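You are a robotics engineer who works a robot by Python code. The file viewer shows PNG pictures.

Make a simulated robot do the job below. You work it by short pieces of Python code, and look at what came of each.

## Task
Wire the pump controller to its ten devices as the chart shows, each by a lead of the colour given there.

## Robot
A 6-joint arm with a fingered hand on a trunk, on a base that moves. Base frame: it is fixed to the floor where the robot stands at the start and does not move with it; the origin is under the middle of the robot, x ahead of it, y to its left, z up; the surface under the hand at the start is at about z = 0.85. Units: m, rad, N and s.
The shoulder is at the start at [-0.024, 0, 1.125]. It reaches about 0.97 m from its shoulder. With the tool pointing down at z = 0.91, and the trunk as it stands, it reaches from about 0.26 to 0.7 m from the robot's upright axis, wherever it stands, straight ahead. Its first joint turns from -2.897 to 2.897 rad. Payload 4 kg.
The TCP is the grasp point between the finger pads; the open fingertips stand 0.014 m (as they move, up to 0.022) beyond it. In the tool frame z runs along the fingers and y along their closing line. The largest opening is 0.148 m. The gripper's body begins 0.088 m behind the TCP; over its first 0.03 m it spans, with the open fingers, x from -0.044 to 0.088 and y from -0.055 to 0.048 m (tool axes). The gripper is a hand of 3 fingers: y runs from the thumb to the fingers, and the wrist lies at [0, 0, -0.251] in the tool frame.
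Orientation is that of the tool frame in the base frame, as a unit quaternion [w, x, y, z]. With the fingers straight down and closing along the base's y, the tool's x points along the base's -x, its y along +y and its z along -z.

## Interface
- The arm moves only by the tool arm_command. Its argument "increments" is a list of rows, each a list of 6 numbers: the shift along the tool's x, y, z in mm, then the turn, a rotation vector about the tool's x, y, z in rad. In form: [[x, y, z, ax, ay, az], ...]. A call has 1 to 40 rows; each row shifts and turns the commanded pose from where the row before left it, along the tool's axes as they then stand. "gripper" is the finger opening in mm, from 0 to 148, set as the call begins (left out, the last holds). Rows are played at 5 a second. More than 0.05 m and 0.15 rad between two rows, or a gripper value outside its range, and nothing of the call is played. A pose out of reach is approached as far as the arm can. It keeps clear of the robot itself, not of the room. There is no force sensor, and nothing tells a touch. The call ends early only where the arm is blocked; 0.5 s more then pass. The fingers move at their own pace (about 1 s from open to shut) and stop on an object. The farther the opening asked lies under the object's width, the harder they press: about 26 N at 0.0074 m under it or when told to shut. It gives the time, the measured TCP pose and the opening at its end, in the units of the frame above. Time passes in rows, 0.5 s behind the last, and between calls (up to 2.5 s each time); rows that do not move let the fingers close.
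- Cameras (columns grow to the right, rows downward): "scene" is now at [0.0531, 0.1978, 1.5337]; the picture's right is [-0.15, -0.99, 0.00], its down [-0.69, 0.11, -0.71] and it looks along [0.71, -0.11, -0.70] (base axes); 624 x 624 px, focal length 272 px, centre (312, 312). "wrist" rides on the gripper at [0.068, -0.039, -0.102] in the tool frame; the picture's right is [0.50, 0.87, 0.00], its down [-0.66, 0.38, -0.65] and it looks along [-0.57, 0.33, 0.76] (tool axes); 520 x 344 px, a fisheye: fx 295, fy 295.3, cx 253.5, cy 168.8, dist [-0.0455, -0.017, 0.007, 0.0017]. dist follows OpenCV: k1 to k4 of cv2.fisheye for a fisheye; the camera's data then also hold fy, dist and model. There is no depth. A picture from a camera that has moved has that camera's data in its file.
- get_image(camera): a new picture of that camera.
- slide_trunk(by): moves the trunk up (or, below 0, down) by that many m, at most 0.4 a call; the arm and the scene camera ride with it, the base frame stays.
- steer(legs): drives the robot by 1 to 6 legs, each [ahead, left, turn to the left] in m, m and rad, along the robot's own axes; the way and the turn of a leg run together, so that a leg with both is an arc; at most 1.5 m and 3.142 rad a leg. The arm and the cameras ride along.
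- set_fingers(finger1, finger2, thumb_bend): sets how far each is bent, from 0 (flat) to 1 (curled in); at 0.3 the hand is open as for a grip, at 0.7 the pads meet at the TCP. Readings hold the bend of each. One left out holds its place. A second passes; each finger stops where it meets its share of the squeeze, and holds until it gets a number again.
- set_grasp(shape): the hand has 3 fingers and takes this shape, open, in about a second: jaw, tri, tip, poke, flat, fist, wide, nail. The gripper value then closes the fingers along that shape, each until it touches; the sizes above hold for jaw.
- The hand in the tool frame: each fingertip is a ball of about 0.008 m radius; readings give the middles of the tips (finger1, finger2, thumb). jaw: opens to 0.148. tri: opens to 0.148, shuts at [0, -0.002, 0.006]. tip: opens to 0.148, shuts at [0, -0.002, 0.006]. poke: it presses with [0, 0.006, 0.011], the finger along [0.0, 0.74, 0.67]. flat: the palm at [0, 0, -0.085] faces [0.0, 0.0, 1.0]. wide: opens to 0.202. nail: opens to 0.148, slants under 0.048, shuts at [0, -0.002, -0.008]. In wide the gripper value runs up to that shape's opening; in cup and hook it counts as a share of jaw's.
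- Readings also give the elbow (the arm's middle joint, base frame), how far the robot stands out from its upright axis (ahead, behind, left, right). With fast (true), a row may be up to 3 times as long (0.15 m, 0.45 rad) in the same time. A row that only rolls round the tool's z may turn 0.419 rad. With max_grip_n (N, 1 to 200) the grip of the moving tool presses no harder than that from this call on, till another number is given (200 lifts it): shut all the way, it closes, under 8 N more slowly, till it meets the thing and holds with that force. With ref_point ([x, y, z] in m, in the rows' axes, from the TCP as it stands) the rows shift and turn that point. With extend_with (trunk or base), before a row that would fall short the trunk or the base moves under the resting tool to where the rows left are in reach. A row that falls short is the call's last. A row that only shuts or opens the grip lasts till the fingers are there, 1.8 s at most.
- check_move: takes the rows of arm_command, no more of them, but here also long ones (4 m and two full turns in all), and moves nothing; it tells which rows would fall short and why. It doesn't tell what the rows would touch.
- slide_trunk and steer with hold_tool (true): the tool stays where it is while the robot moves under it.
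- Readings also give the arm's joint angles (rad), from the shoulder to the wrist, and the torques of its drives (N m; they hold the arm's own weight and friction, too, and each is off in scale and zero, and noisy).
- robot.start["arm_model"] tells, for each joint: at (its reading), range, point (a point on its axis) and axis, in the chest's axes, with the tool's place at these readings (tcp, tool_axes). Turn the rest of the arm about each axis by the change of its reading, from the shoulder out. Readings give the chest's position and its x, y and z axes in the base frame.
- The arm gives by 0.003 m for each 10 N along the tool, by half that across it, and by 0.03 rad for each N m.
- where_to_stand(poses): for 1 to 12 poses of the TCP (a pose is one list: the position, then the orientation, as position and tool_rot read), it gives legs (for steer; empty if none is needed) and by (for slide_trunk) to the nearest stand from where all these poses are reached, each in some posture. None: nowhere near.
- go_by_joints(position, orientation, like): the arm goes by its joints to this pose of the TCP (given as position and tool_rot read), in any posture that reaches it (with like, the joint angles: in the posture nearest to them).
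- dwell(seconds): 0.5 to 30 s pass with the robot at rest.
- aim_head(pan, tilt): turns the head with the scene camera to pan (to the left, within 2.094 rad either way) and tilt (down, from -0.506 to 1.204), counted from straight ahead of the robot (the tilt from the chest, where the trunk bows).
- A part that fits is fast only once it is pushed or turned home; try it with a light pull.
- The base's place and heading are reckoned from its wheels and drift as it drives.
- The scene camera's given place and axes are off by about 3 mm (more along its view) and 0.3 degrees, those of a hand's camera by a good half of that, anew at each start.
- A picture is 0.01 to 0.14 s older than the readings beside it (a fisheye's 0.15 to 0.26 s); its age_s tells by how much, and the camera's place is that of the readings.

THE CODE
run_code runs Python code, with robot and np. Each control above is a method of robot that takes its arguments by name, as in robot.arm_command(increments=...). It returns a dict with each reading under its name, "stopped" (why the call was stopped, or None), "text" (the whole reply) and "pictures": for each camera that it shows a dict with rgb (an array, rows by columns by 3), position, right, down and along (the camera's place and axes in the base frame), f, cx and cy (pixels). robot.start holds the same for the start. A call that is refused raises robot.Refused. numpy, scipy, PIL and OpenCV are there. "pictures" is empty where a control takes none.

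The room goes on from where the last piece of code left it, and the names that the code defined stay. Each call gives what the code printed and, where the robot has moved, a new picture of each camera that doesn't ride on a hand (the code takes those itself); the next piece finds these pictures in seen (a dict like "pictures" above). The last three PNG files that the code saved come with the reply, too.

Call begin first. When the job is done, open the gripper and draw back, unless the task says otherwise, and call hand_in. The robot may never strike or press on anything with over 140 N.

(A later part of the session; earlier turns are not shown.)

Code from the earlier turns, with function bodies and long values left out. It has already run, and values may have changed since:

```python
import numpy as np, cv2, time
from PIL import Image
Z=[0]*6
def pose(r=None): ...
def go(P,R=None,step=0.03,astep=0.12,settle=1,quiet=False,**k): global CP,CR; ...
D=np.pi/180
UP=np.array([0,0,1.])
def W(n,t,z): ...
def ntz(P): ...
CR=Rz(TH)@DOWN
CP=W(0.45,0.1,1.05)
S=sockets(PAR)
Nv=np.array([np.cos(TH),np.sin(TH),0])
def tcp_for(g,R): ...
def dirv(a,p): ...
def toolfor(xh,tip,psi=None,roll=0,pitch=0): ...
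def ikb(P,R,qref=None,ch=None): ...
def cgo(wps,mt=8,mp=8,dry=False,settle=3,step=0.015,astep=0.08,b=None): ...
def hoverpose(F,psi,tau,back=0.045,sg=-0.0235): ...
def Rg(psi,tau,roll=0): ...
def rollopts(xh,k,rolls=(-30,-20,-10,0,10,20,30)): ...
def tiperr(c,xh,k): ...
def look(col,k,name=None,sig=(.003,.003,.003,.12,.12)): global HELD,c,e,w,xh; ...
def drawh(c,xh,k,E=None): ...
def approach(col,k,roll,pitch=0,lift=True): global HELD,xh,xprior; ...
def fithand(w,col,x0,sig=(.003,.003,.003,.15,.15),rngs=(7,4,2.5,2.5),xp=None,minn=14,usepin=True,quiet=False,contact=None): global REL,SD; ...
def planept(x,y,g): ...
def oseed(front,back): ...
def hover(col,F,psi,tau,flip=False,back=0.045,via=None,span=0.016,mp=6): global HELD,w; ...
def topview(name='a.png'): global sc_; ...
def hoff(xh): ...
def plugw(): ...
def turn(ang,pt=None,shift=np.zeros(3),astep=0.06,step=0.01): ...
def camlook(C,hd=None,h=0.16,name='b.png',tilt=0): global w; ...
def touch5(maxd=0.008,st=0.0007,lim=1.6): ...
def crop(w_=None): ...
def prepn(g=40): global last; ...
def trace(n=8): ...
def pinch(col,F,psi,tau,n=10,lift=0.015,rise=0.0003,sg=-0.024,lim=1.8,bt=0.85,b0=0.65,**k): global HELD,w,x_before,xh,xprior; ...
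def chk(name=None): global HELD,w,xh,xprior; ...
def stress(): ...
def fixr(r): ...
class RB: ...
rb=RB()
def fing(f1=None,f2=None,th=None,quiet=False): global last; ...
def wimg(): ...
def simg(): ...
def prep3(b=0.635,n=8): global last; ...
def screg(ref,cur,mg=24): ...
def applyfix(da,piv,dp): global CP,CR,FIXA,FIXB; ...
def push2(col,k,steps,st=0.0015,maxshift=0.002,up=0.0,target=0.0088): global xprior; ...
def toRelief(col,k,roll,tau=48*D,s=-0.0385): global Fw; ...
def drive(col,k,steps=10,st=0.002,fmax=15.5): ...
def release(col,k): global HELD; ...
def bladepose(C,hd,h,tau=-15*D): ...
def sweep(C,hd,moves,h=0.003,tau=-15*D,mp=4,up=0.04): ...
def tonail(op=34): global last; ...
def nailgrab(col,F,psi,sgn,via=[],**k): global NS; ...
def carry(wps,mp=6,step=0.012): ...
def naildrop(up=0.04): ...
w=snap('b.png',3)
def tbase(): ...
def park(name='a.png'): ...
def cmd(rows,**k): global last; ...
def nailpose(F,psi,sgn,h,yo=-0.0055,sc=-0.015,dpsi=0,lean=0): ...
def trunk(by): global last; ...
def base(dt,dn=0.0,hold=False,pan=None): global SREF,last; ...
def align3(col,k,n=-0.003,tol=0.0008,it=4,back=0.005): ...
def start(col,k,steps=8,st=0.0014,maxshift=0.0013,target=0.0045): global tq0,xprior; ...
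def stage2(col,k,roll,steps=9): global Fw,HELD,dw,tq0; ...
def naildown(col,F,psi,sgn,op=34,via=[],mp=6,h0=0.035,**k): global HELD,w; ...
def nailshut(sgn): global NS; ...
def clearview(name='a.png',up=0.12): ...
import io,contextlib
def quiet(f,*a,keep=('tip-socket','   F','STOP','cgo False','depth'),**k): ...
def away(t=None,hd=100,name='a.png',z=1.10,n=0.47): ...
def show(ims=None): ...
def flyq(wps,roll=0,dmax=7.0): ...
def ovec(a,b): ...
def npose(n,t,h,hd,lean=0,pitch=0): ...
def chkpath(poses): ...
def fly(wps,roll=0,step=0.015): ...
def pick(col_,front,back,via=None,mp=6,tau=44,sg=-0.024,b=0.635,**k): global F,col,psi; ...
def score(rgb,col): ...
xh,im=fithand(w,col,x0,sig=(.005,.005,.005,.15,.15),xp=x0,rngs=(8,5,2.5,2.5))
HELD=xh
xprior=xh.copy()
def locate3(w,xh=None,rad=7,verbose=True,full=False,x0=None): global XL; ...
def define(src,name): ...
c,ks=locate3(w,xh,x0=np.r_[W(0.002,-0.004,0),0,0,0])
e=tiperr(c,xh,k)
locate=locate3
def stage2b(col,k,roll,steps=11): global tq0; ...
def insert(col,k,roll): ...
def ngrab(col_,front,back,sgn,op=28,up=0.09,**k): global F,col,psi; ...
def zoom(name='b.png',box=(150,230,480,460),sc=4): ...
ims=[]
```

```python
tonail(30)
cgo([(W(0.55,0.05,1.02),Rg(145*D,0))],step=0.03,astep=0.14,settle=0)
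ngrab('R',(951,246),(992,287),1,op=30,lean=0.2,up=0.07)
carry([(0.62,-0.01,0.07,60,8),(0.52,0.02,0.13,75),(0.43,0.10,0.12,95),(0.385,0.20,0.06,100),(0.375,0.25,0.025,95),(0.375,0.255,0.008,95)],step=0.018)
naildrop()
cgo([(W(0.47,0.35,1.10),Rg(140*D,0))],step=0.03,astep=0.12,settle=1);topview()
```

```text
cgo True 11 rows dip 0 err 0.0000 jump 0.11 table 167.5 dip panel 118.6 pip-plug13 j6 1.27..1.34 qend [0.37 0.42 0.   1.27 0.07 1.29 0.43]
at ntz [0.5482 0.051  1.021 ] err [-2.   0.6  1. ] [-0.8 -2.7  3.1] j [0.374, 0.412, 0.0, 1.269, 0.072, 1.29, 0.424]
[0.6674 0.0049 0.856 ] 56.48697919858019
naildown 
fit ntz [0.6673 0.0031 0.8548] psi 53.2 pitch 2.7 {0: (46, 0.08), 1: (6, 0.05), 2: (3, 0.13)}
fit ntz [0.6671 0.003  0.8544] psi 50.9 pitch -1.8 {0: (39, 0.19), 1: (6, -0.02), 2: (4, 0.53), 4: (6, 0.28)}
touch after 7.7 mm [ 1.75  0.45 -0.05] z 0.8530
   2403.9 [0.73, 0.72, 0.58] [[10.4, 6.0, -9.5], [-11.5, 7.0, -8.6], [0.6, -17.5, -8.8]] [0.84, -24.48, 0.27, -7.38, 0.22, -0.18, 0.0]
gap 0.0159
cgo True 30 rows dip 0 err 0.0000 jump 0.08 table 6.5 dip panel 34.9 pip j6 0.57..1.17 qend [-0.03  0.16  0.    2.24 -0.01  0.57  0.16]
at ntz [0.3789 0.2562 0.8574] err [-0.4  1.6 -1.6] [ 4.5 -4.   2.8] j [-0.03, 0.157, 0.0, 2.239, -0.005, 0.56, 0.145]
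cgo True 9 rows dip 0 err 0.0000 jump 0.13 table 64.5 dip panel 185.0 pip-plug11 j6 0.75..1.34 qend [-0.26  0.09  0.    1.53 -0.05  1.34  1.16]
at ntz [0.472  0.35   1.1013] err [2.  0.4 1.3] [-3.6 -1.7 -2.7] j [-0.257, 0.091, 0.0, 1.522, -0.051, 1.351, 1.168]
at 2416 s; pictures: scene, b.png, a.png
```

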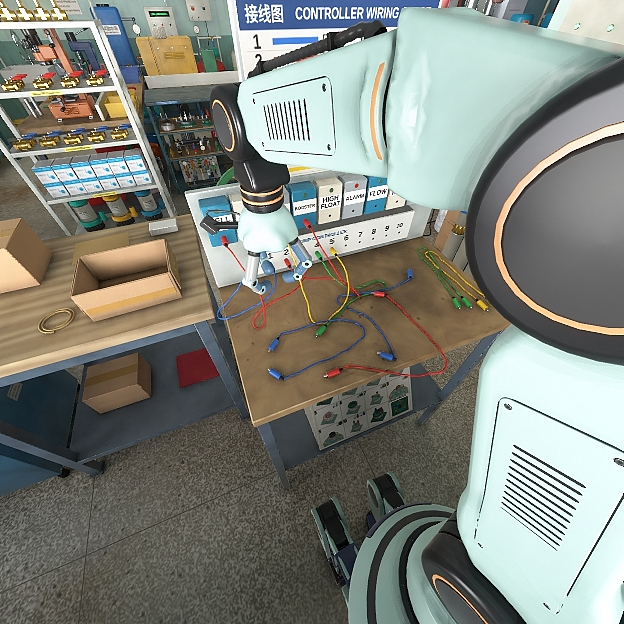

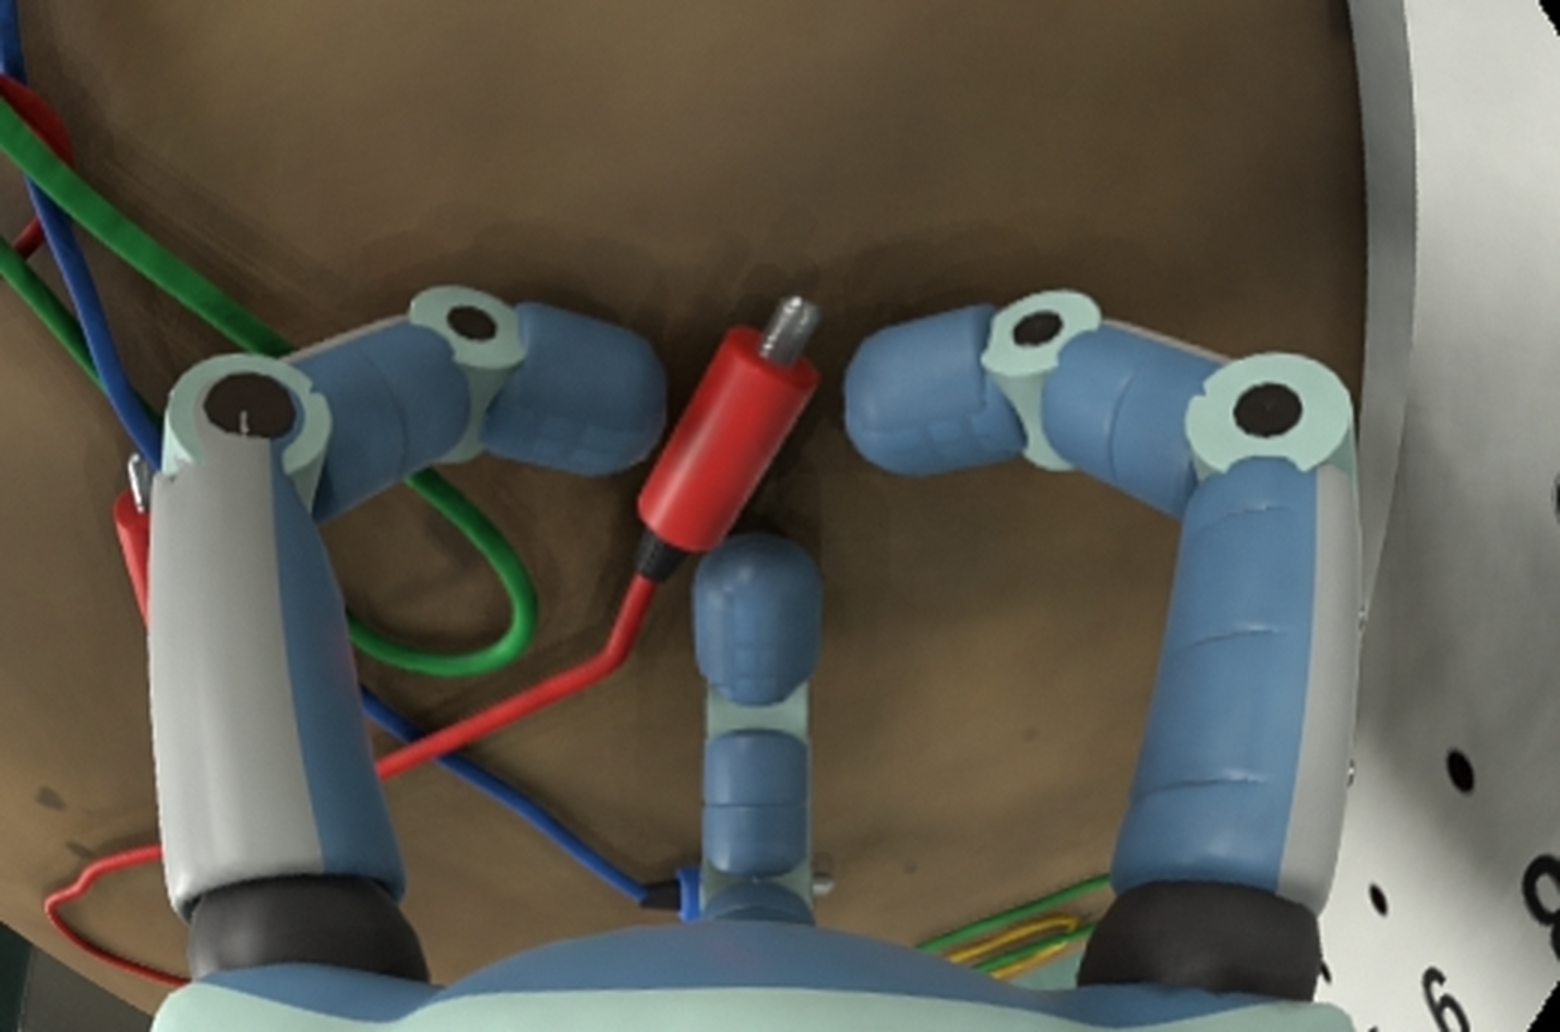

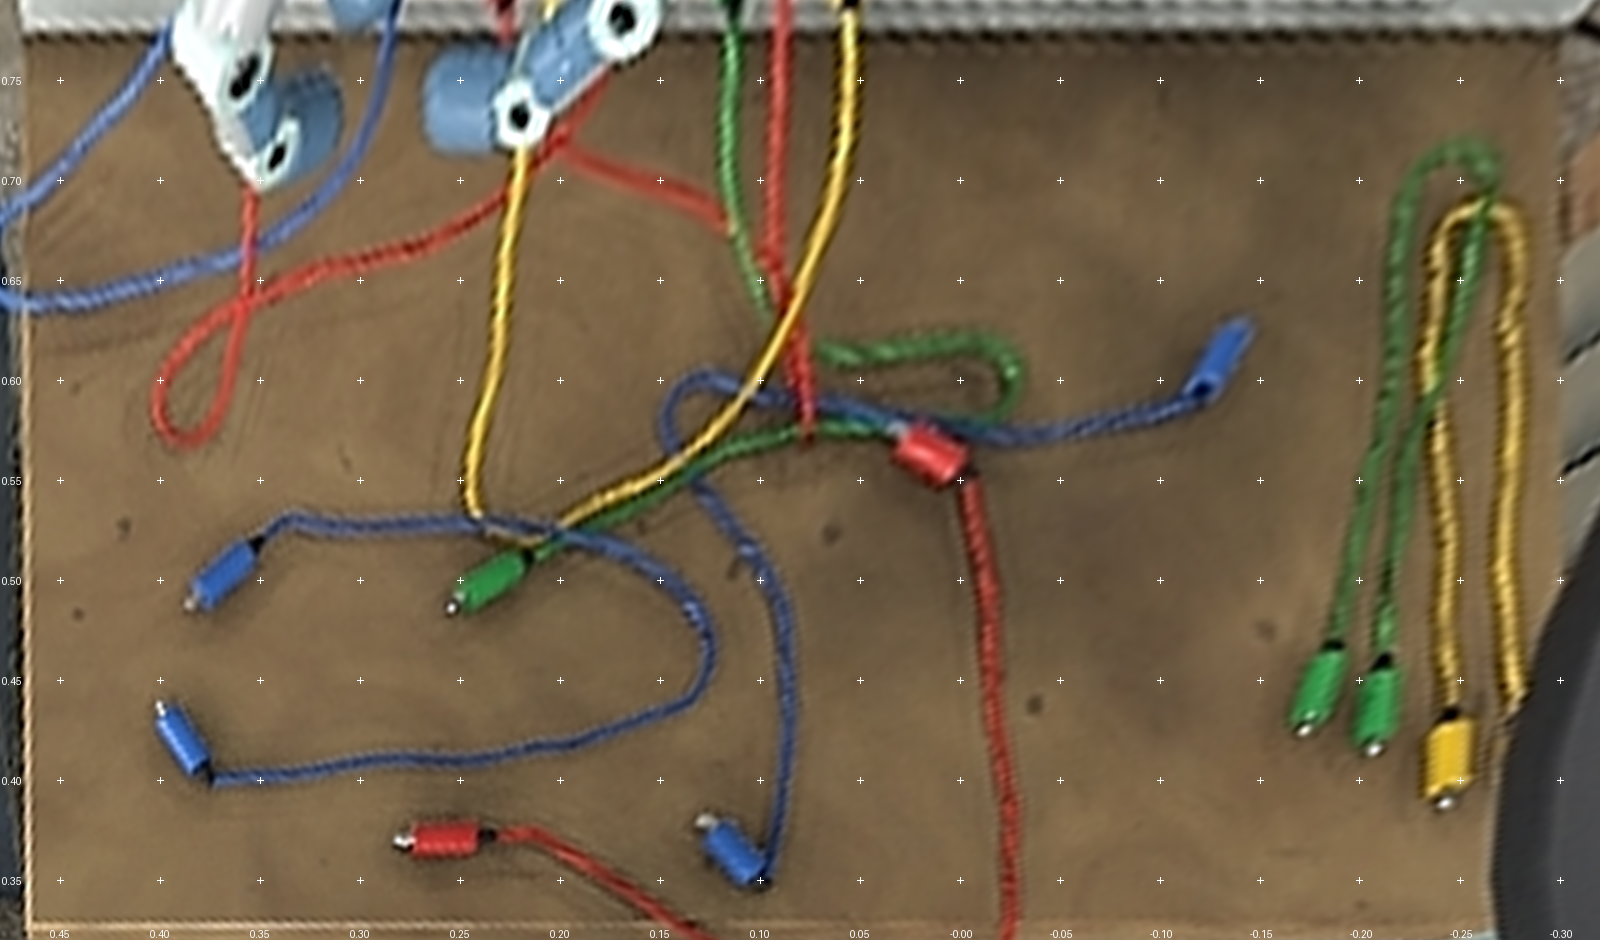

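```python
prep3()
col='R';F,psi=oseed((904,437),(957,467))
F,psi=quiet(hover,col,F,psi,30*D,keep=('cgo','fit'))
fing(0.69,0.69,None)
def dragplug(F,psi,moves,tau=10*D):
    C=F-0.018*dirv(psi,0);P,R=bladepose(C,psi,0.018,tau);cgo([(P,R)],mt=3,settle=2);go(P+(P-pose()[0])*0.7,settle=1,quiet=True)
    touch5(maxd=0.013,st=0.001,lim=1.2);P0=CP.copy()
    for m_ in moves: go(P0+m_,step=0.005,settle=0,quiet=True)
    go(CP+0.03*UP,step=0.012,settle=1,quiet=True)
d=dirv(psi,0)
dragplug(F,psi,[-0.025*d,-0.04*d-0.008*Nv])
F=F-0.04*d-0.008*Nv
cmd([Z],max_grip_n=8);fing(0.635,0.635,None)
F,psi=quiet(hover,col,F,psi,44*D,span=0.03,keep=('cgo','coarse','fit'))
```

```text
2425.2 [0.63, 0.63, 1.0] [[17.6, 10.0, 5.8], [-18.9, 10.8, 5.8], [0.9, 29.2, -39.7]] [-1.02, -14.68, 0.14, -7.55, 0.11, -0.01, 0.03]
hover 
cgo True 22 rows dip 0 err 0.0000 jump 0.07 table 35.3 tip panel 80.2 cam j6 1.05..1.30 qend [0.63 0.71 0.   1.23 0.68 1.21 1.16]
fit ntz [0.573  0.0299 0.856 ] psi 68.3 pitch 0.8 {0: (47, 0.05), 1: (13, -0.09), 3: (9, -0.14), 4: (4, -0.17)}
bend [0.67, 0.67, 1.0] [[11.0, 5.9, 7.0], [-10.9, 6.9, 6.4], [0.9, 29.2, -39.7]] 
cgo True 5 rows dip 0 err 0.0000 jump 0.09 table 18.2 tip panel 73.3 cam j6 1.01..1.16 qend [0.47 0.6  0.   1.37 0.3  1.01 1.52]
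at ntz [0.5648 0.0182 0.8838] err [-0.1  1.  -0.3] [-0.9 -0.8 -1.2] j [0.473, 0.602, 0.0, 1.368, 0.304, 1.007, 1.525]
touch after 7.0 mm [1.19 0.67 0.08] z 0.8781
bend [0.64, 0.63, 1.0] [[15.9, 9.8, 6.6], [-18.0, 9.4, 5.8], [0.3, 26.0, -42.4]] 
hover 
cgo True 6 rows dip 0 err 0.0000 jump 0.12 table 32.1 tip panel 108.8 cam j6 1.07..1.33 qend [0.8  0.76 0.   1.28 0.91 1.33 0.95]
coarse 0.38 moved 38.8 mm
fit ntz [0.5719 0.0224 0.8556] psi 65.6 pitch 1.1 {0: (48, 0.06), 1: (13, -0.01), 3: (9, 0.01), 4: (4, 0.11)}
at 2448 s; pictures: scene, b.png, a.png
```

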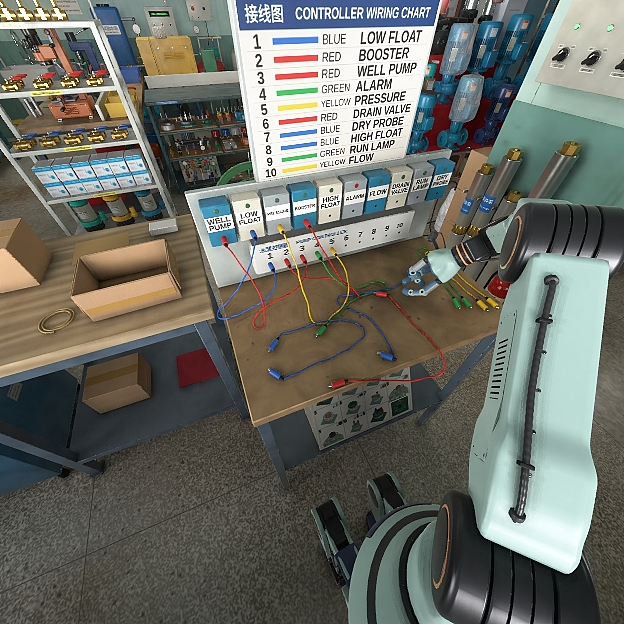

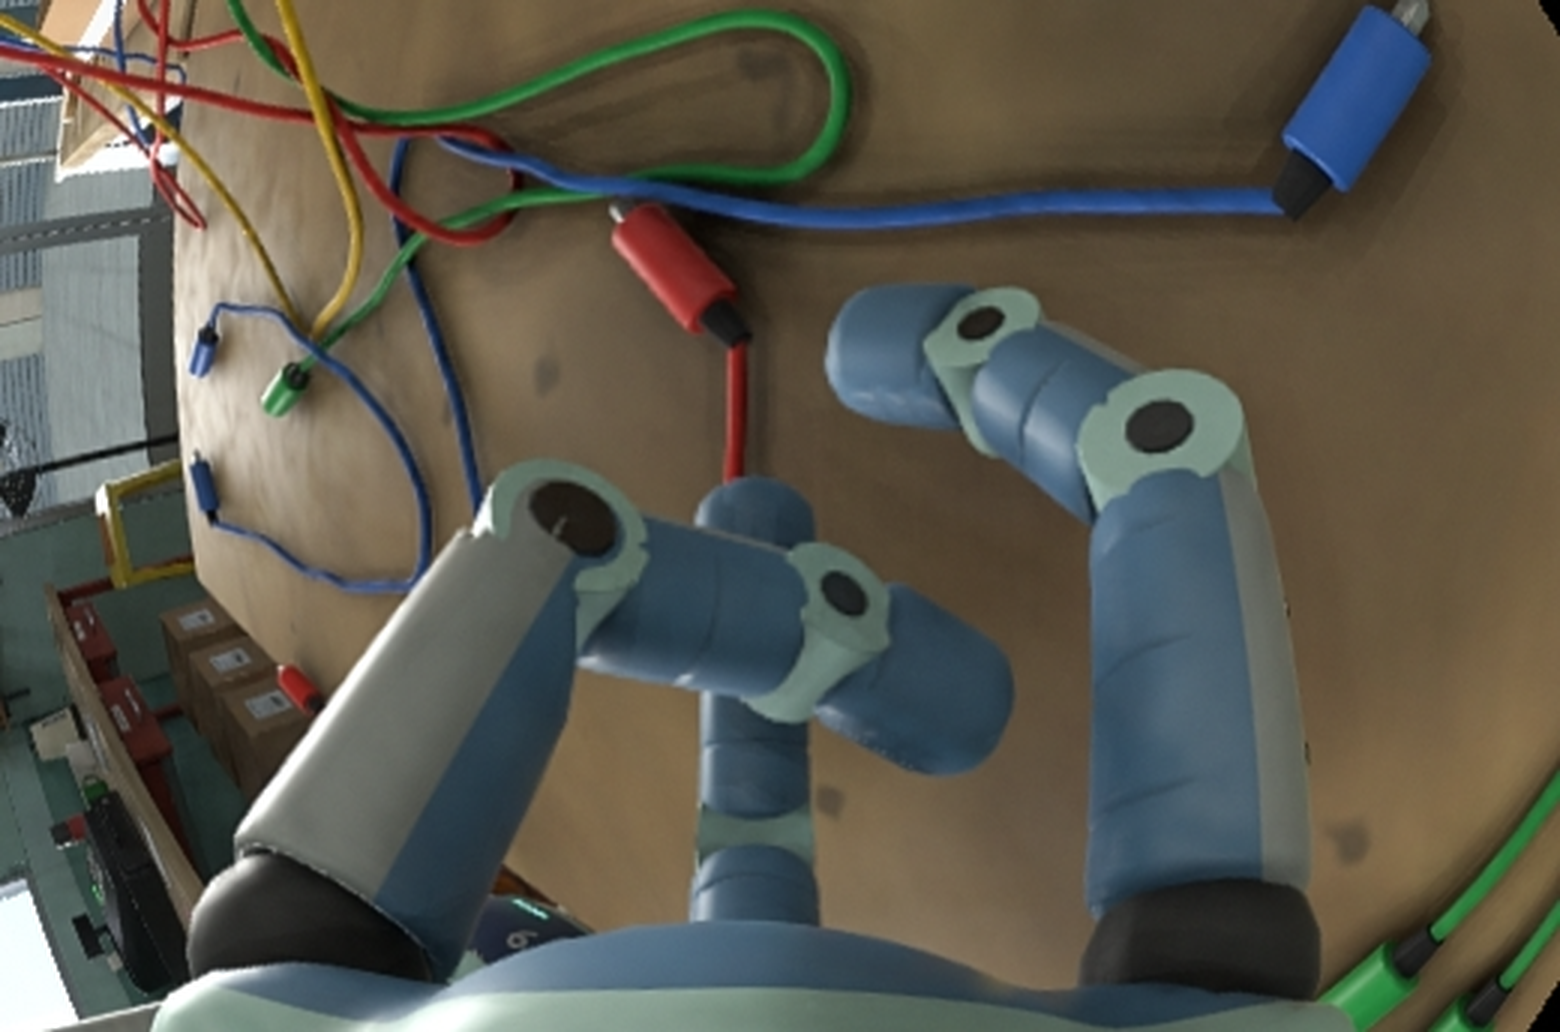

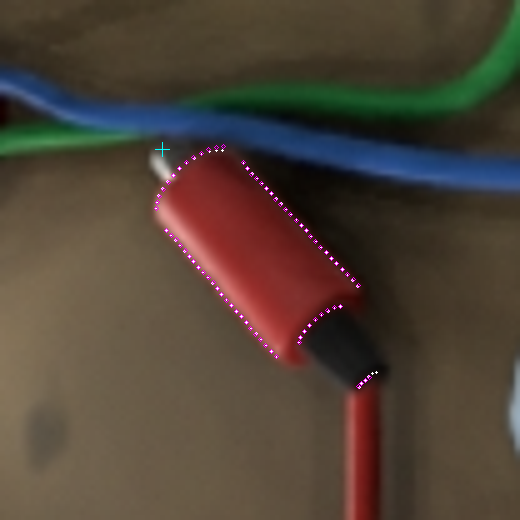

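```python
FR,psiR=F.copy(),psi
F,psi=oseed((1238,333),(1208,381));print(ntz(F),psi/D)
for dps in (0,10,20):
  for roll in (0,10):
    R=Rg(psi+dps*D,44*D,roll*D);q,e_=ikb(tcp_for(F-0.024*dirv(psi,0),R),R);print(dps,roll,np.round(q,2),'%.3f'%e_)
x_=np.array([-0.002,-0.012,0.024,42*D,0]);rollopts(x_,7,(0,5,10))
print([ (j['range']) for j in rb.start['arm_model']['joints']] if 'joints' in rb.start['arm_model'] else rb.start['arm_model'])
```

```text
[ 0.6242 -0.1394  0.856 ] -20.518404009503254
0 0 [0.56 0.6  0.   1.69 2.45 0.1  0.77] 0.000
0 10 [0.62 0.61 0.   1.69 1.94 0.25 1.35] 0.000
10 0 [0.61 0.61 0.   1.68 1.85 0.24 1.19] 0.000
10 10 [0.67 0.64 0.   1.65 1.67 0.4  1.45] 0.000
20 0 [0.67 0.63 0.   1.64 1.62 0.39 1.27] 0.000
20 10 [0.72 0.68 0.   1.57 1.49 0.55 1.48] 0.000
7 0: j5 0.88 j6 0.53/0.51 j7 2.01 e0.000
   5: j5 0.92 j6 0.62/0.60 j7 2.02 e0.000
   10: j5 0.96 j6 0.71/0.69 j7 2.05 e0.000
Traceback (most recent call last):
  File "code263", line 7, in <module>
    print([ (j['range']) for j in rb.start['arm_model']['joints']] if 'joints' in rb.start['arm_model'] else rb.start['arm_model'])
                                                                                  ~~~~~~~~^^^^^^^^^^^^^
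TypeError: 'function' object is not subscriptable
at 2448 s; pictures: none, as the robot has not moved
```

```python
cgo([(CP+0.07*UP,CR)],step=0.03,settle=1)
base(0.08,pan=-0.55,hold=True)
for tau_ in (38,41,44):
    R=Rg(psi,tau_*D);q,e_=ikb(tcp_for(F-0.024*dirv(psi,0),R),R);P,R=hoverpose(F,psi,tau_*D);q2,e2=ikb(P,R);print(tau_,np.round(q,2),'%.3f'%e_,np.round(q2,2))
rollopts(x_,7,(0,5,10))
cgo([hoverpose(F,psi,42*D)],dry=True)
```

```text
cgo True 3 rows dip 0 err 0.0000 jump 0.03 table 55.0 tip panel 136.1 cam j6 1.36..1.43 qend [0.81 0.68 0.   1.23 0.89 1.43 1.05]
at ntz [ 0.5395 -0.0477  0.9711] err [-0.8 -0.1 -0.6] [-2.9 -3.  -2.1] j [0.812, 0.674, 0.0, 1.232, 0.885, 1.428, 1.054]
[-0.0184, 0.3286, 0.175] [] None
resync [0.5385 0.0606 0.9718] [0.3 0.1 1.1]
screg 156 panel 88 x [ 0.6  0.4  0.8  0.5 -0.1  0.8] res med 0.18
tbase 0.324 nbase -0.028
38 [0.68 0.72 0.   1.39 0.64 0.27 2.51] 0.000 [0.72 0.65 0.   1.42 0.64 0.32 2.47]
41 [0.68 0.71 0.   1.44 0.92 0.2  2.22] 0.000 [0.73 0.63 0.   1.49 0.89 0.25 2.23]
44 [0.68 0.7  0.   1.49 1.39 0.16 1.75] 0.000 [0.73 0.62 0.   1.54 1.27 0.21 1.85]
7 0: j5 0.82 j6 0.69/0.65 j7 2.04 e0.000
   5: j5 0.85 j6 0.79/0.75 j7 2.08 e0.000
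   10: j5 0.88 j6 0.88/0.84 j7 2.12 e0.000
cgo True 21 rows dip 0 err 0.0000 jump 0.09 table 32.3 tip panel 135.1 cam j6 0.23..1.56 qend [0.73 0.63 0.   1.51 1.   0.23 2.12]
at 2454 s; pictures: scene
```

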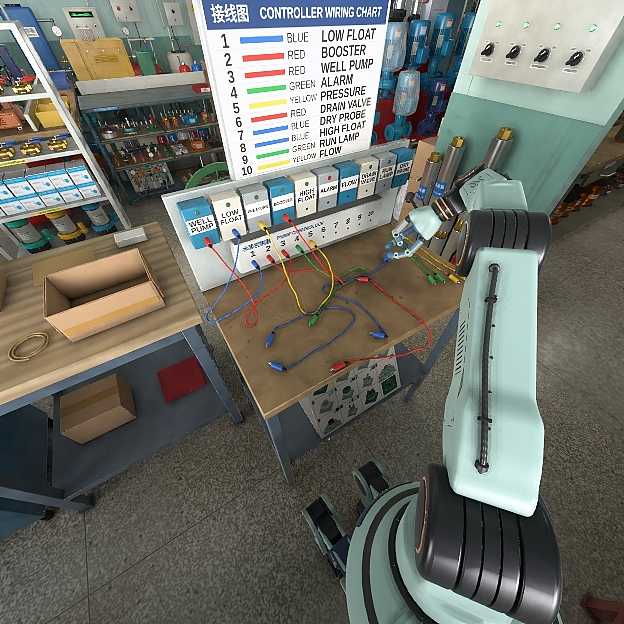

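```python
XL=np.zeros(6)
pick('B',(F,psi),None,tau=41,sg=-0.025)
k=7;ROLL=2*D
if REL[:2,2].mean()<0.0056:
    flyq([(0.645,-0.12,0.905,-10),(0.68,-0.075,0.935,5)],roll=ROLL)
    show(quiet(approach,col,k,ROLL,lift=False));print(XL)
```

```text
[ 0.6242 -0.1394  0.856 ] -20.518404009503254
hover 
cgo True 17 rows dip 0 err 0.0000 jump 0.09 table 32.6 tip panel 135.0 cam j6 0.25..1.54 qend [0.73 0.63 0.   1.49 0.89 0.25 2.23]
coarse 0.96 moved 5.0 mm
fit ntz [ 0.6235 -0.1338  0.8554] psi -20.4 pitch 2.8 {0: (40, 0.09), 1: (13, -0.07), 3: (9, -0.17), 4: (4, -0.47)}
pinch 
tips rel plug (along,left,up) f1,f2,th [[-25.2, -15.8, 14.4], [-23.6, 19.6, 15.7], [-66.4, 2.5, 36.9]]
tips rel plug (along,left,up) f1,f2,th [[-24.9, -17.8, 9.4], [-24.0, 17.6, 10.8], [-66.5, -0.3, 31.9]]
tips rel plug (along,left,up) f1,f2,th [[-25.0, -18.1, 4.6], [-24.3, 17.3, 5.8], [-66.7, -0.6, 27.1]]
touch after 4.0 mm [2.1  0.42 0.16] z 0.8685
tips rel plug (along,left,up) f1,f2,th [[-24.5, -15.7, 3.7], [-23.7, 14.0, 3.3], [-69.0, -1.0, 23.8]]
depth 5.2 h0 3.1
[[12.1, 4.9, 5.4], [-12.1, 5.0, 4.8], [-0.3, 28.1, -39.9]] [[-22.9, -13.4, 4.9], [-24.1, 10.8, 5.4], [-69.1, -2.3, 27.2]] tau 37.0 yaw 1.6
fly 
   px [[231.1, 112.9], [264.7, 146.6]] tau 38.0 yaw 0.7 s -23.3 depth 4.5 corr 3.5 [[12.1, 4.9, 5.4], [-12.1, 5.0, 4.8]]
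approach 
[-26.8   0.8  -1.2] axis yaw -0.4 pitch 0.3 | [-22.8, -12.9, 4.4 tau 37.5 yaw 1.1
[-13.8   0.4   1.3] axis yaw 1.2 pitch -1.1 | [-22.9, -12.5, 3.9 tau 38.9 yaw -0.1
[0. 0. 0. 0. 0. 0.]
at 2481 s; pictures: scene, a.png, b.png
```

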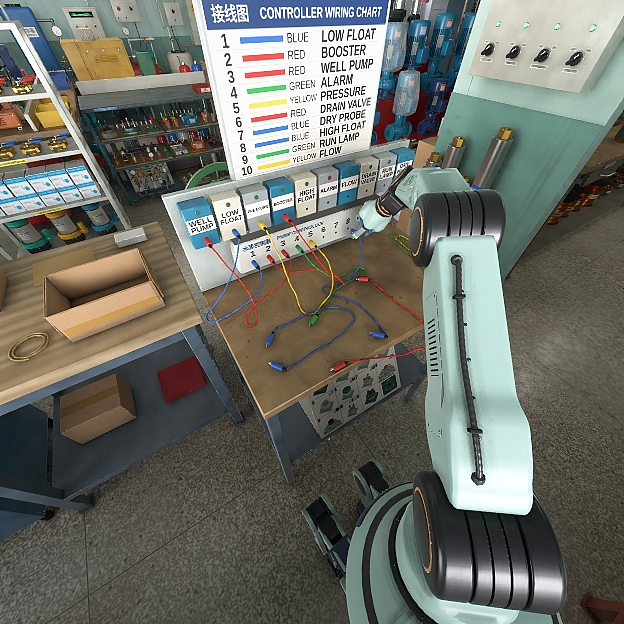

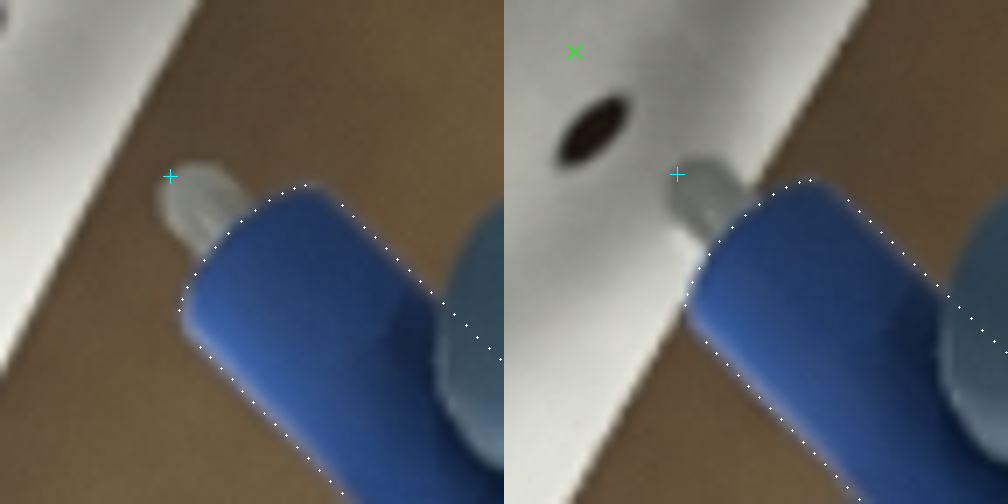

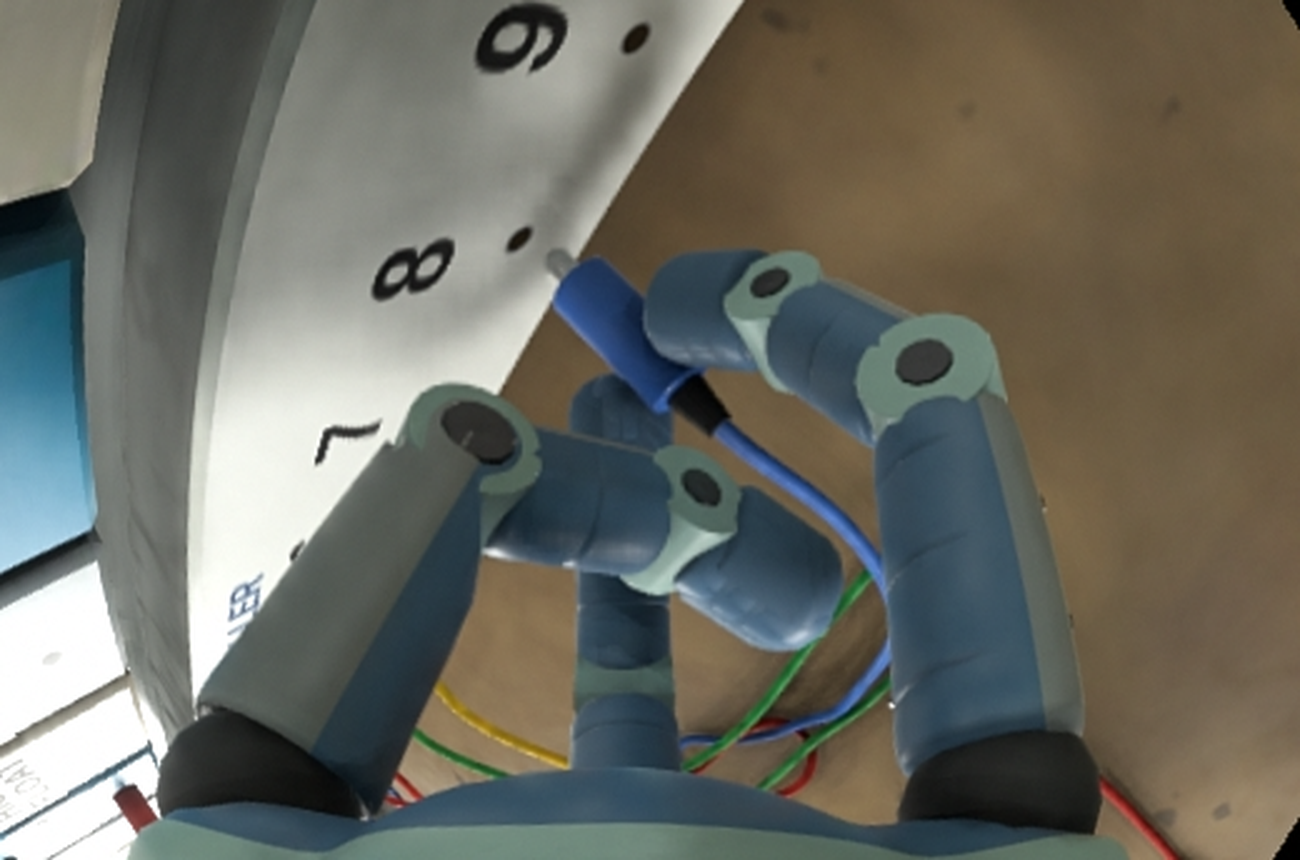

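```python
def anchor():
    global XL,c,e
    best=None;X0=XL.copy()
    for dn,dt in sorted([(a,b) for a in(-0.008,-0.004,0,0.004,0.008) for b in(-0.008,-0.004,0,0.004,0.008)],key=lambda v:v[0]**2+v[1]**2):
        XL=X0.copy()
        with contextlib.redirect_stdout(io.StringIO()): c_,po,ho=locate(w,xh if HELD is not None else None,full=True,x0=X0+np.r_[W(dn,dt,0),0,0,0])
        n_=len(po)+len(ho)
        if n_>=2 and not np.allclose(XL,X0) and (best is None or n_>best[0]): best=(n_,XL.copy())
        if best and best[0]>=4: break
    XL=X0 if best is None else best[1]
    for i in range(2): c,ks=locate(w,xh if HELD is not None else None)
    print('anchor',best and best[0],np.round(ntz(XL[:3])*1000,1))
    if HELD is not None: e=tiperr(c,xh,k)
anchor();show([drawh(c,xh,k)])
```

```text
marks 2 holes [7, 8] shift [ 4.1 -4.5  1.3] res med 0.06 holes [0.06 0.04]
marks 2 holes [7, 8] shift [ 4.1 -4.5  1.3] res med 0.06 holes [0.05 0.04]
anchor 4 [ 3.7 -4.3  1.3]
tip-socket (n,t,z) mm [-9.8 -4.2  2.6] axis yaw 1.0 pitch -1.0
at 2481 s; pictures: a.png, b.png
```

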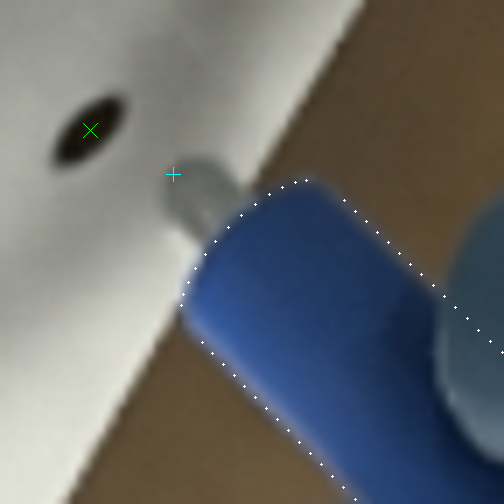

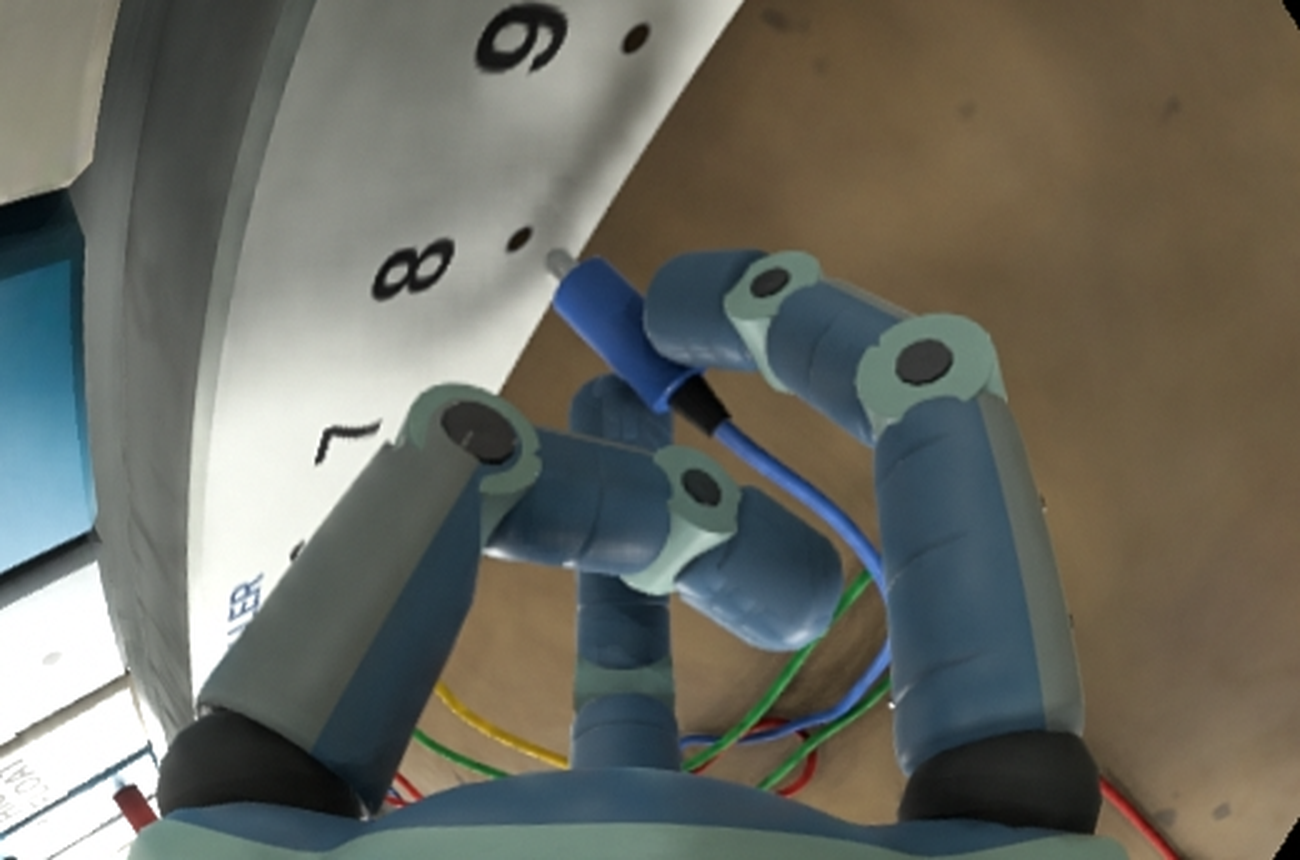

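```python
def fold():
    global XL
    applyfix(0,CP,XL[:2].copy());XL[:2]=0
fold();quiet(look,col,k)
def approach(col,k,roll,pitch=0,lift=False):
    global HELD,xprior,xh
    HELD=xh;xprior=xh.copy();ims=[]
    P,R=toolfor(xh,S[k]-0.028*Nv,roll=roll,pitch=pitch)
    cgo([(P,R)],mt=3,mp=6,settle=2,step=0.012,astep=0.06)
    X0=XL.copy();ims.append(look(col,k));xprior=xh.copy()
    if np.allclose(XL,X0):
        anchor()
        if np.allclose(XL,X0): raise RuntimeError('panel not found')
    if np.linalg.norm(XL[:2])>0.003: fold();look(col,k)
    go(*toolfor(xh,S[k]-0.013*Nv-(c['P']-CP),roll=roll,pitch=pitch),step=0.006,astep=0.04,settle=2,quiet=True);ims.append(look(col,k))
    return ims
if abs(e[0]+0.0098)<0.002 and abs(e[1]+0.0042)<0.002:
    insert(col,k,ROLL)
    away(0.38,name='c.png')
```

```text
look 
[-9.9 -4.3  2.7] axis yaw 1.4 pitch -1.3 | [-22.9, -12.3, 3.6 tau 39.3 yaw -0.5
align3 
[-2.2 -0.5  0.2] axis yaw 0.6 pitch -0.9 | [-22.9, -12.8, 4.2 tau 38.7 yaw 0.5
start 
[-2.9 -0.9  0.7] axis yaw 1.9 pitch -2.5 | [-22.7, -11.8, 2.8 tau 40.4 yaw -0.8   F [-0.3  0.2 -0.1] s -22.7
[-0.8 -0.7  1.6] axis yaw 2.1 pitch 0.6 | [-22.7, -12.2, 3.4 tau 37.4 yaw -1.1   F [ 0.8  0.1 -0.3] s -23.1
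[ 0.4 -0.8  1.3] axis yaw 0.9 pitch 0.6 | [-22.9, -11.9, 3.3 tau 37.2 yaw -0.1   F [ 1.6  0.2 -0. ] s -23.1
[ 1.3 -0.7  1.4] axis yaw 1.4 pitch 1.1 | [-22.6, -12.0, 4.2 tau 36.7 yaw -0.6   F [ 3.1  0.1 -0.5] s -22.7
[ 1.6 -0.8  1.6] axis yaw 2.3 pitch 0.6 | [-22.3, -12.0, 4.3 tau 37.3 yaw -1.3   F [ 4.3 -0.  -0.3] s -22.6
[ 2.2 -0.9  1.4] axis yaw 1.9 pitch -0.3 | [-22.7, -11.9, 2.8 tau 38.1 yaw -1.0   F [ 4.  -0.1 -0.3] s -22.5
[ 2.4 -0.8  1.6] axis yaw 2.5 pitch 0.6 | [-22.8, -12.1, 3.4 tau 37.3 yaw -1.6   F [ 5.7  0.1 -0.1] s -23.0
[ 3.3 -1.   1.5] axis yaw 0.7 pitch 3.2 | [-21.4, -12.1, 5.3 tau 34.5 yaw 0.0   F [ 5.2  0.1 -0.4] s -21.4
stage2 
[ 3.4 -0.4  0.7] axis yaw 1.6 pitch 2.5 | [-31.9, -21.5, 0.6 tau 35.4 yaw -0.8
[ 1.7 -1.   1.7] axis yaw 2.4 pitch 1.5 | [-42.9, -20.4, -7.0 tau 46.3 yaw -2.6
[ 1.3 -1.2  1.8] axis yaw 2.8 pitch 0.8 | [-42.6, -20.4, -6.8 tau 46.9 yaw -2.9
[ 1.2 -1.4  2.1] axis yaw 2.6 pitch 0.9 | [-42.7, -20.5, -5.6 tau 46.9 yaw -2.9
[ 2.7 -0.6  1. ] axis yaw 3.1 pitch -0.0 | [-37.8, -8.5, 0.4 tau 47.8 yaw -3.1
[ 2.7 -0.6  1. ] axis yaw 2.1 pitch 0.2 | [-37.9, -8.5, 1.3 tau 47.5 yaw -2.3   F [3.9 0.1 0.8]
[ 3.1 -0.5  0.9] axis yaw 4.5 pitch 1.5 | [-35.6, -8.4, 1.0 tau 46.3 yaw -4.7   F [6.9 0.4 0.5]
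[ 2.4 -1.1  1.8] axis yaw 1.6 pitch 0.0 | [-34.2, -9.2, -1.5 tau 47.7 yaw -1.8   F [8.3 0.1 0.7]
[ 2.6 -1.1  1.7] axis yaw 1.3 pitch 1.9 | [-33.6, -8.2, -0.4 tau 45.7 yaw -1.5   F [9.7 0.2 1.1]
[ 3.6 -1.   1.7] axis yaw -0.2 pitch 2.4 | [-32.9, -8.5, -0.1 tau 45.0 yaw -0.1   F [11.3  0.5  1. ]
[ 3.6 -1.   1.8] axis yaw -0.4 pitch 3.7 | [-32.9, -8.7, -0.2 tau 43.8 yaw 0.2   F [11.8  0.7  0.9]
[ 6.6 -1.   1.8] axis yaw -0.9 pitch 2.5 | [-32.9, -9.0, 0.1 tau 45.1 yaw 0.8   F [10.1  0.6  0.8]
[ 7. -1.  2.] axis yaw 0.7 pitch 1.7 | [-32.5, -8.6, -0.6 tau 45.9 yaw -0.8   F [12.3  0.7  0.3]
[ 7.5 -0.9  1.7] axis yaw -0.3 pitch 2.1 | [-33.4, -9.4, 0.2 tau 45.5 yaw 0.2   F [13.9  1.3  0.8]
[ 7.4 -0.9  1.8] axis yaw 0.0 pitch 1.5 | [-33.3, -8.8, -0.5 tau 46.0 yaw -0.2   F [16.6  2.5 -1.4]
release 
[ 6.8 -0.9  1.9] axis yaw 1.1 pitch -0.5 | [-34.6, -19.4, -3.8 tau 48.5 yaw -1.0
{0: 9.5, 1: 9.1, 11: 9.5, 3: 8.7, 2: 9.1, 10: 10.9, 4: 9.1, 13: 8.8, 12: 9.2, 7: 9.0}
cgo True 19 rows dip 0 err 0.0000 jump 0.08 table 124.3 tip panel 41.7 tip-plug7 j6 0.69..1.32 qend [0.06 0.04 0.   1.63 0.37 1.32 1.43]
at ntz [0.4687 0.3797 1.1022] err [-1.2 -0.6  2.2] [-4.4  1.1  4. ] j [0.063, 0.04, 0.0, 1.625, 0.368, 1.328, 1.435]
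at 2516 s; pictures: scene, a.png, b.png, c.png
```

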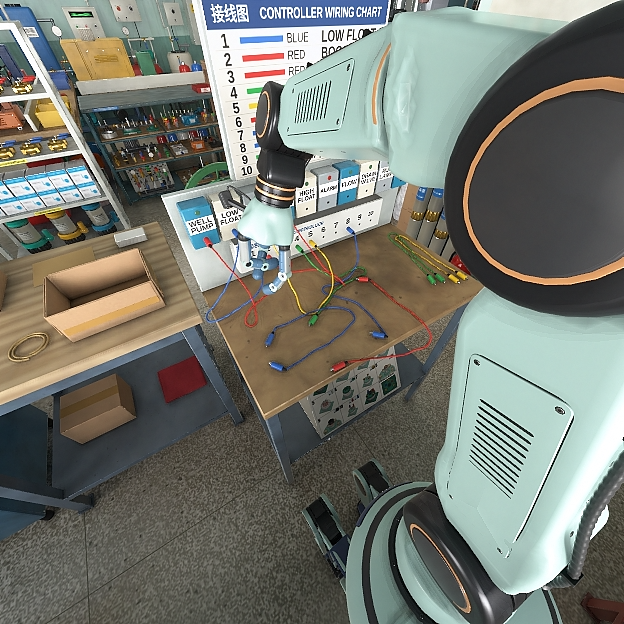

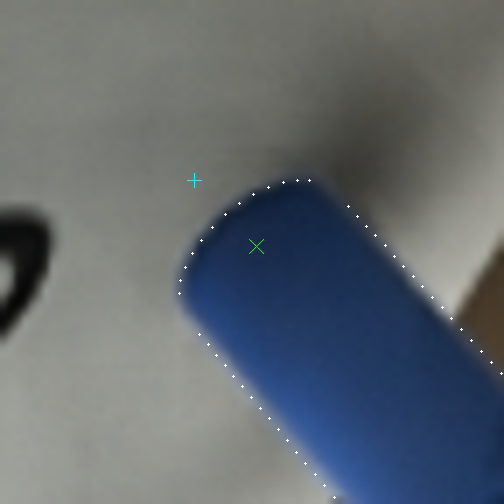

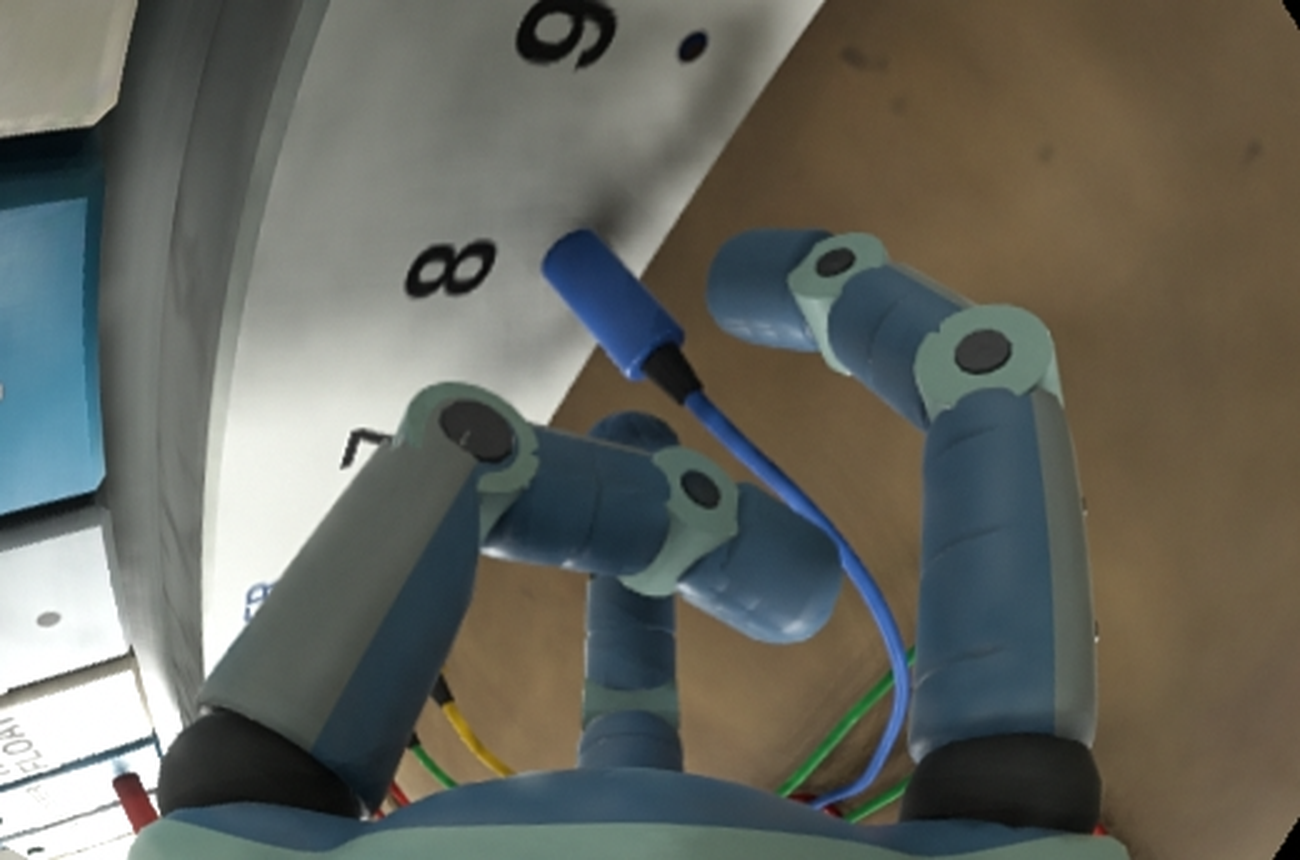

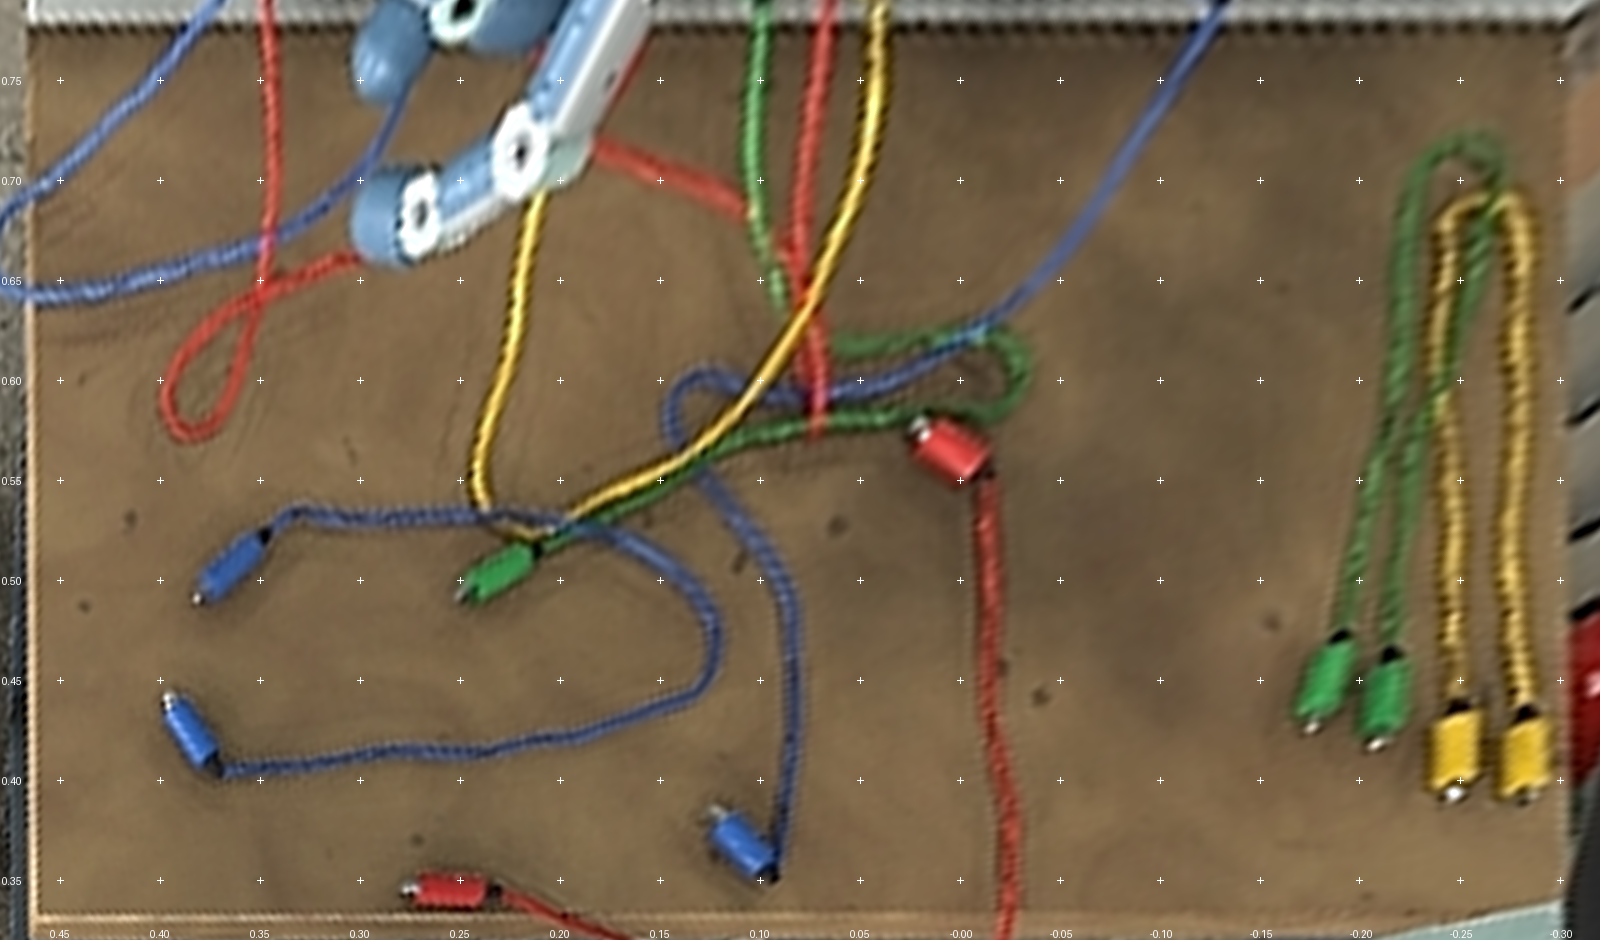

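```python
tonail(28)
ngrab('R',(416,889),(488,890),1,op=28,up=0.06)
carry([(0.37,0.27,0.03,95),(0.385,0.30,0.03,85),(0.385,0.305,0.008,85)],step=0.015)
naildrop()
cgo([(W(0.47,0.40,1.10),Rg(140*D,0))],step=0.03,astep=0.12,settle=0);prep3();topview()
```

```text
[0.3455 0.269  0.856 ] 100.69125564584103
naildown 
fit ntz [0.3479 0.2701 0.8545] psi 98.8 pitch 3.0 {0: (48, 0.12), 1: (6, -0.03), 2: (8, 0.05)}
fit ntz [0.3496 0.2698 0.8541] psi 97.0 pitch -1.3 {0: (40, 0.12), 1: (6, 0.05), 2: (5, 0.68), 4: (5, 0.16)}
touch after 5.6 mm [1.82 0.3  0.06] z 0.8482
   2535.4 [0.75, 0.75, 0.58] [[7.3, 6.8, -10.8], [-6.8, 7.4, -10.8], [-0.4, -16.4, -8.4]] [-0.3, -11.7, 0.19, -5.11, 0.12, 0.1, 0.09]
gap 0.0152
cgo True 7 rows dip 0 err 0.0000 jump 0.09 table 6.5 dip panel 240.9 wrist-plug11 j6 0.58..0.64 qend [0.04 0.16 0.   2.22 0.01 0.58 0.23]
at ntz [0.3877 0.3036 0.8586] err [-1.  -0.5 -0.4] [ 0.1  2.8 -0.2] j [0.042, 0.164, 0.0, 2.22, 0.016, 0.576, 0.234]
cgo True 9 rows dip 0 err 0.0000 jump 0.11 table 63.4 dip panel 184.0 pip-plug10 j6 0.75..1.34 qend [-0.2   0.06  0.    1.56 -0.04  1.34  1.1 ]
at ntz [0.4682 0.4001 1.1013] err [-1.7 -0.3  1.3] [1.8 0.9 2.5] j [-0.199, 0.058, 0.0, 1.567, -0.037, 1.337, 1.101]
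   2551.4 [0.63, 0.63, 1.0] [[18.6, 11.5, 6.0], [-18.0, 9.8, 5.9], [0.0, 27.6, -38.3]] [-0.78, -14.12, 0.17, -7.46, 0.08, 0.0, 0.03]
at 2551 s; pictures: scene, b.png, a.png
```

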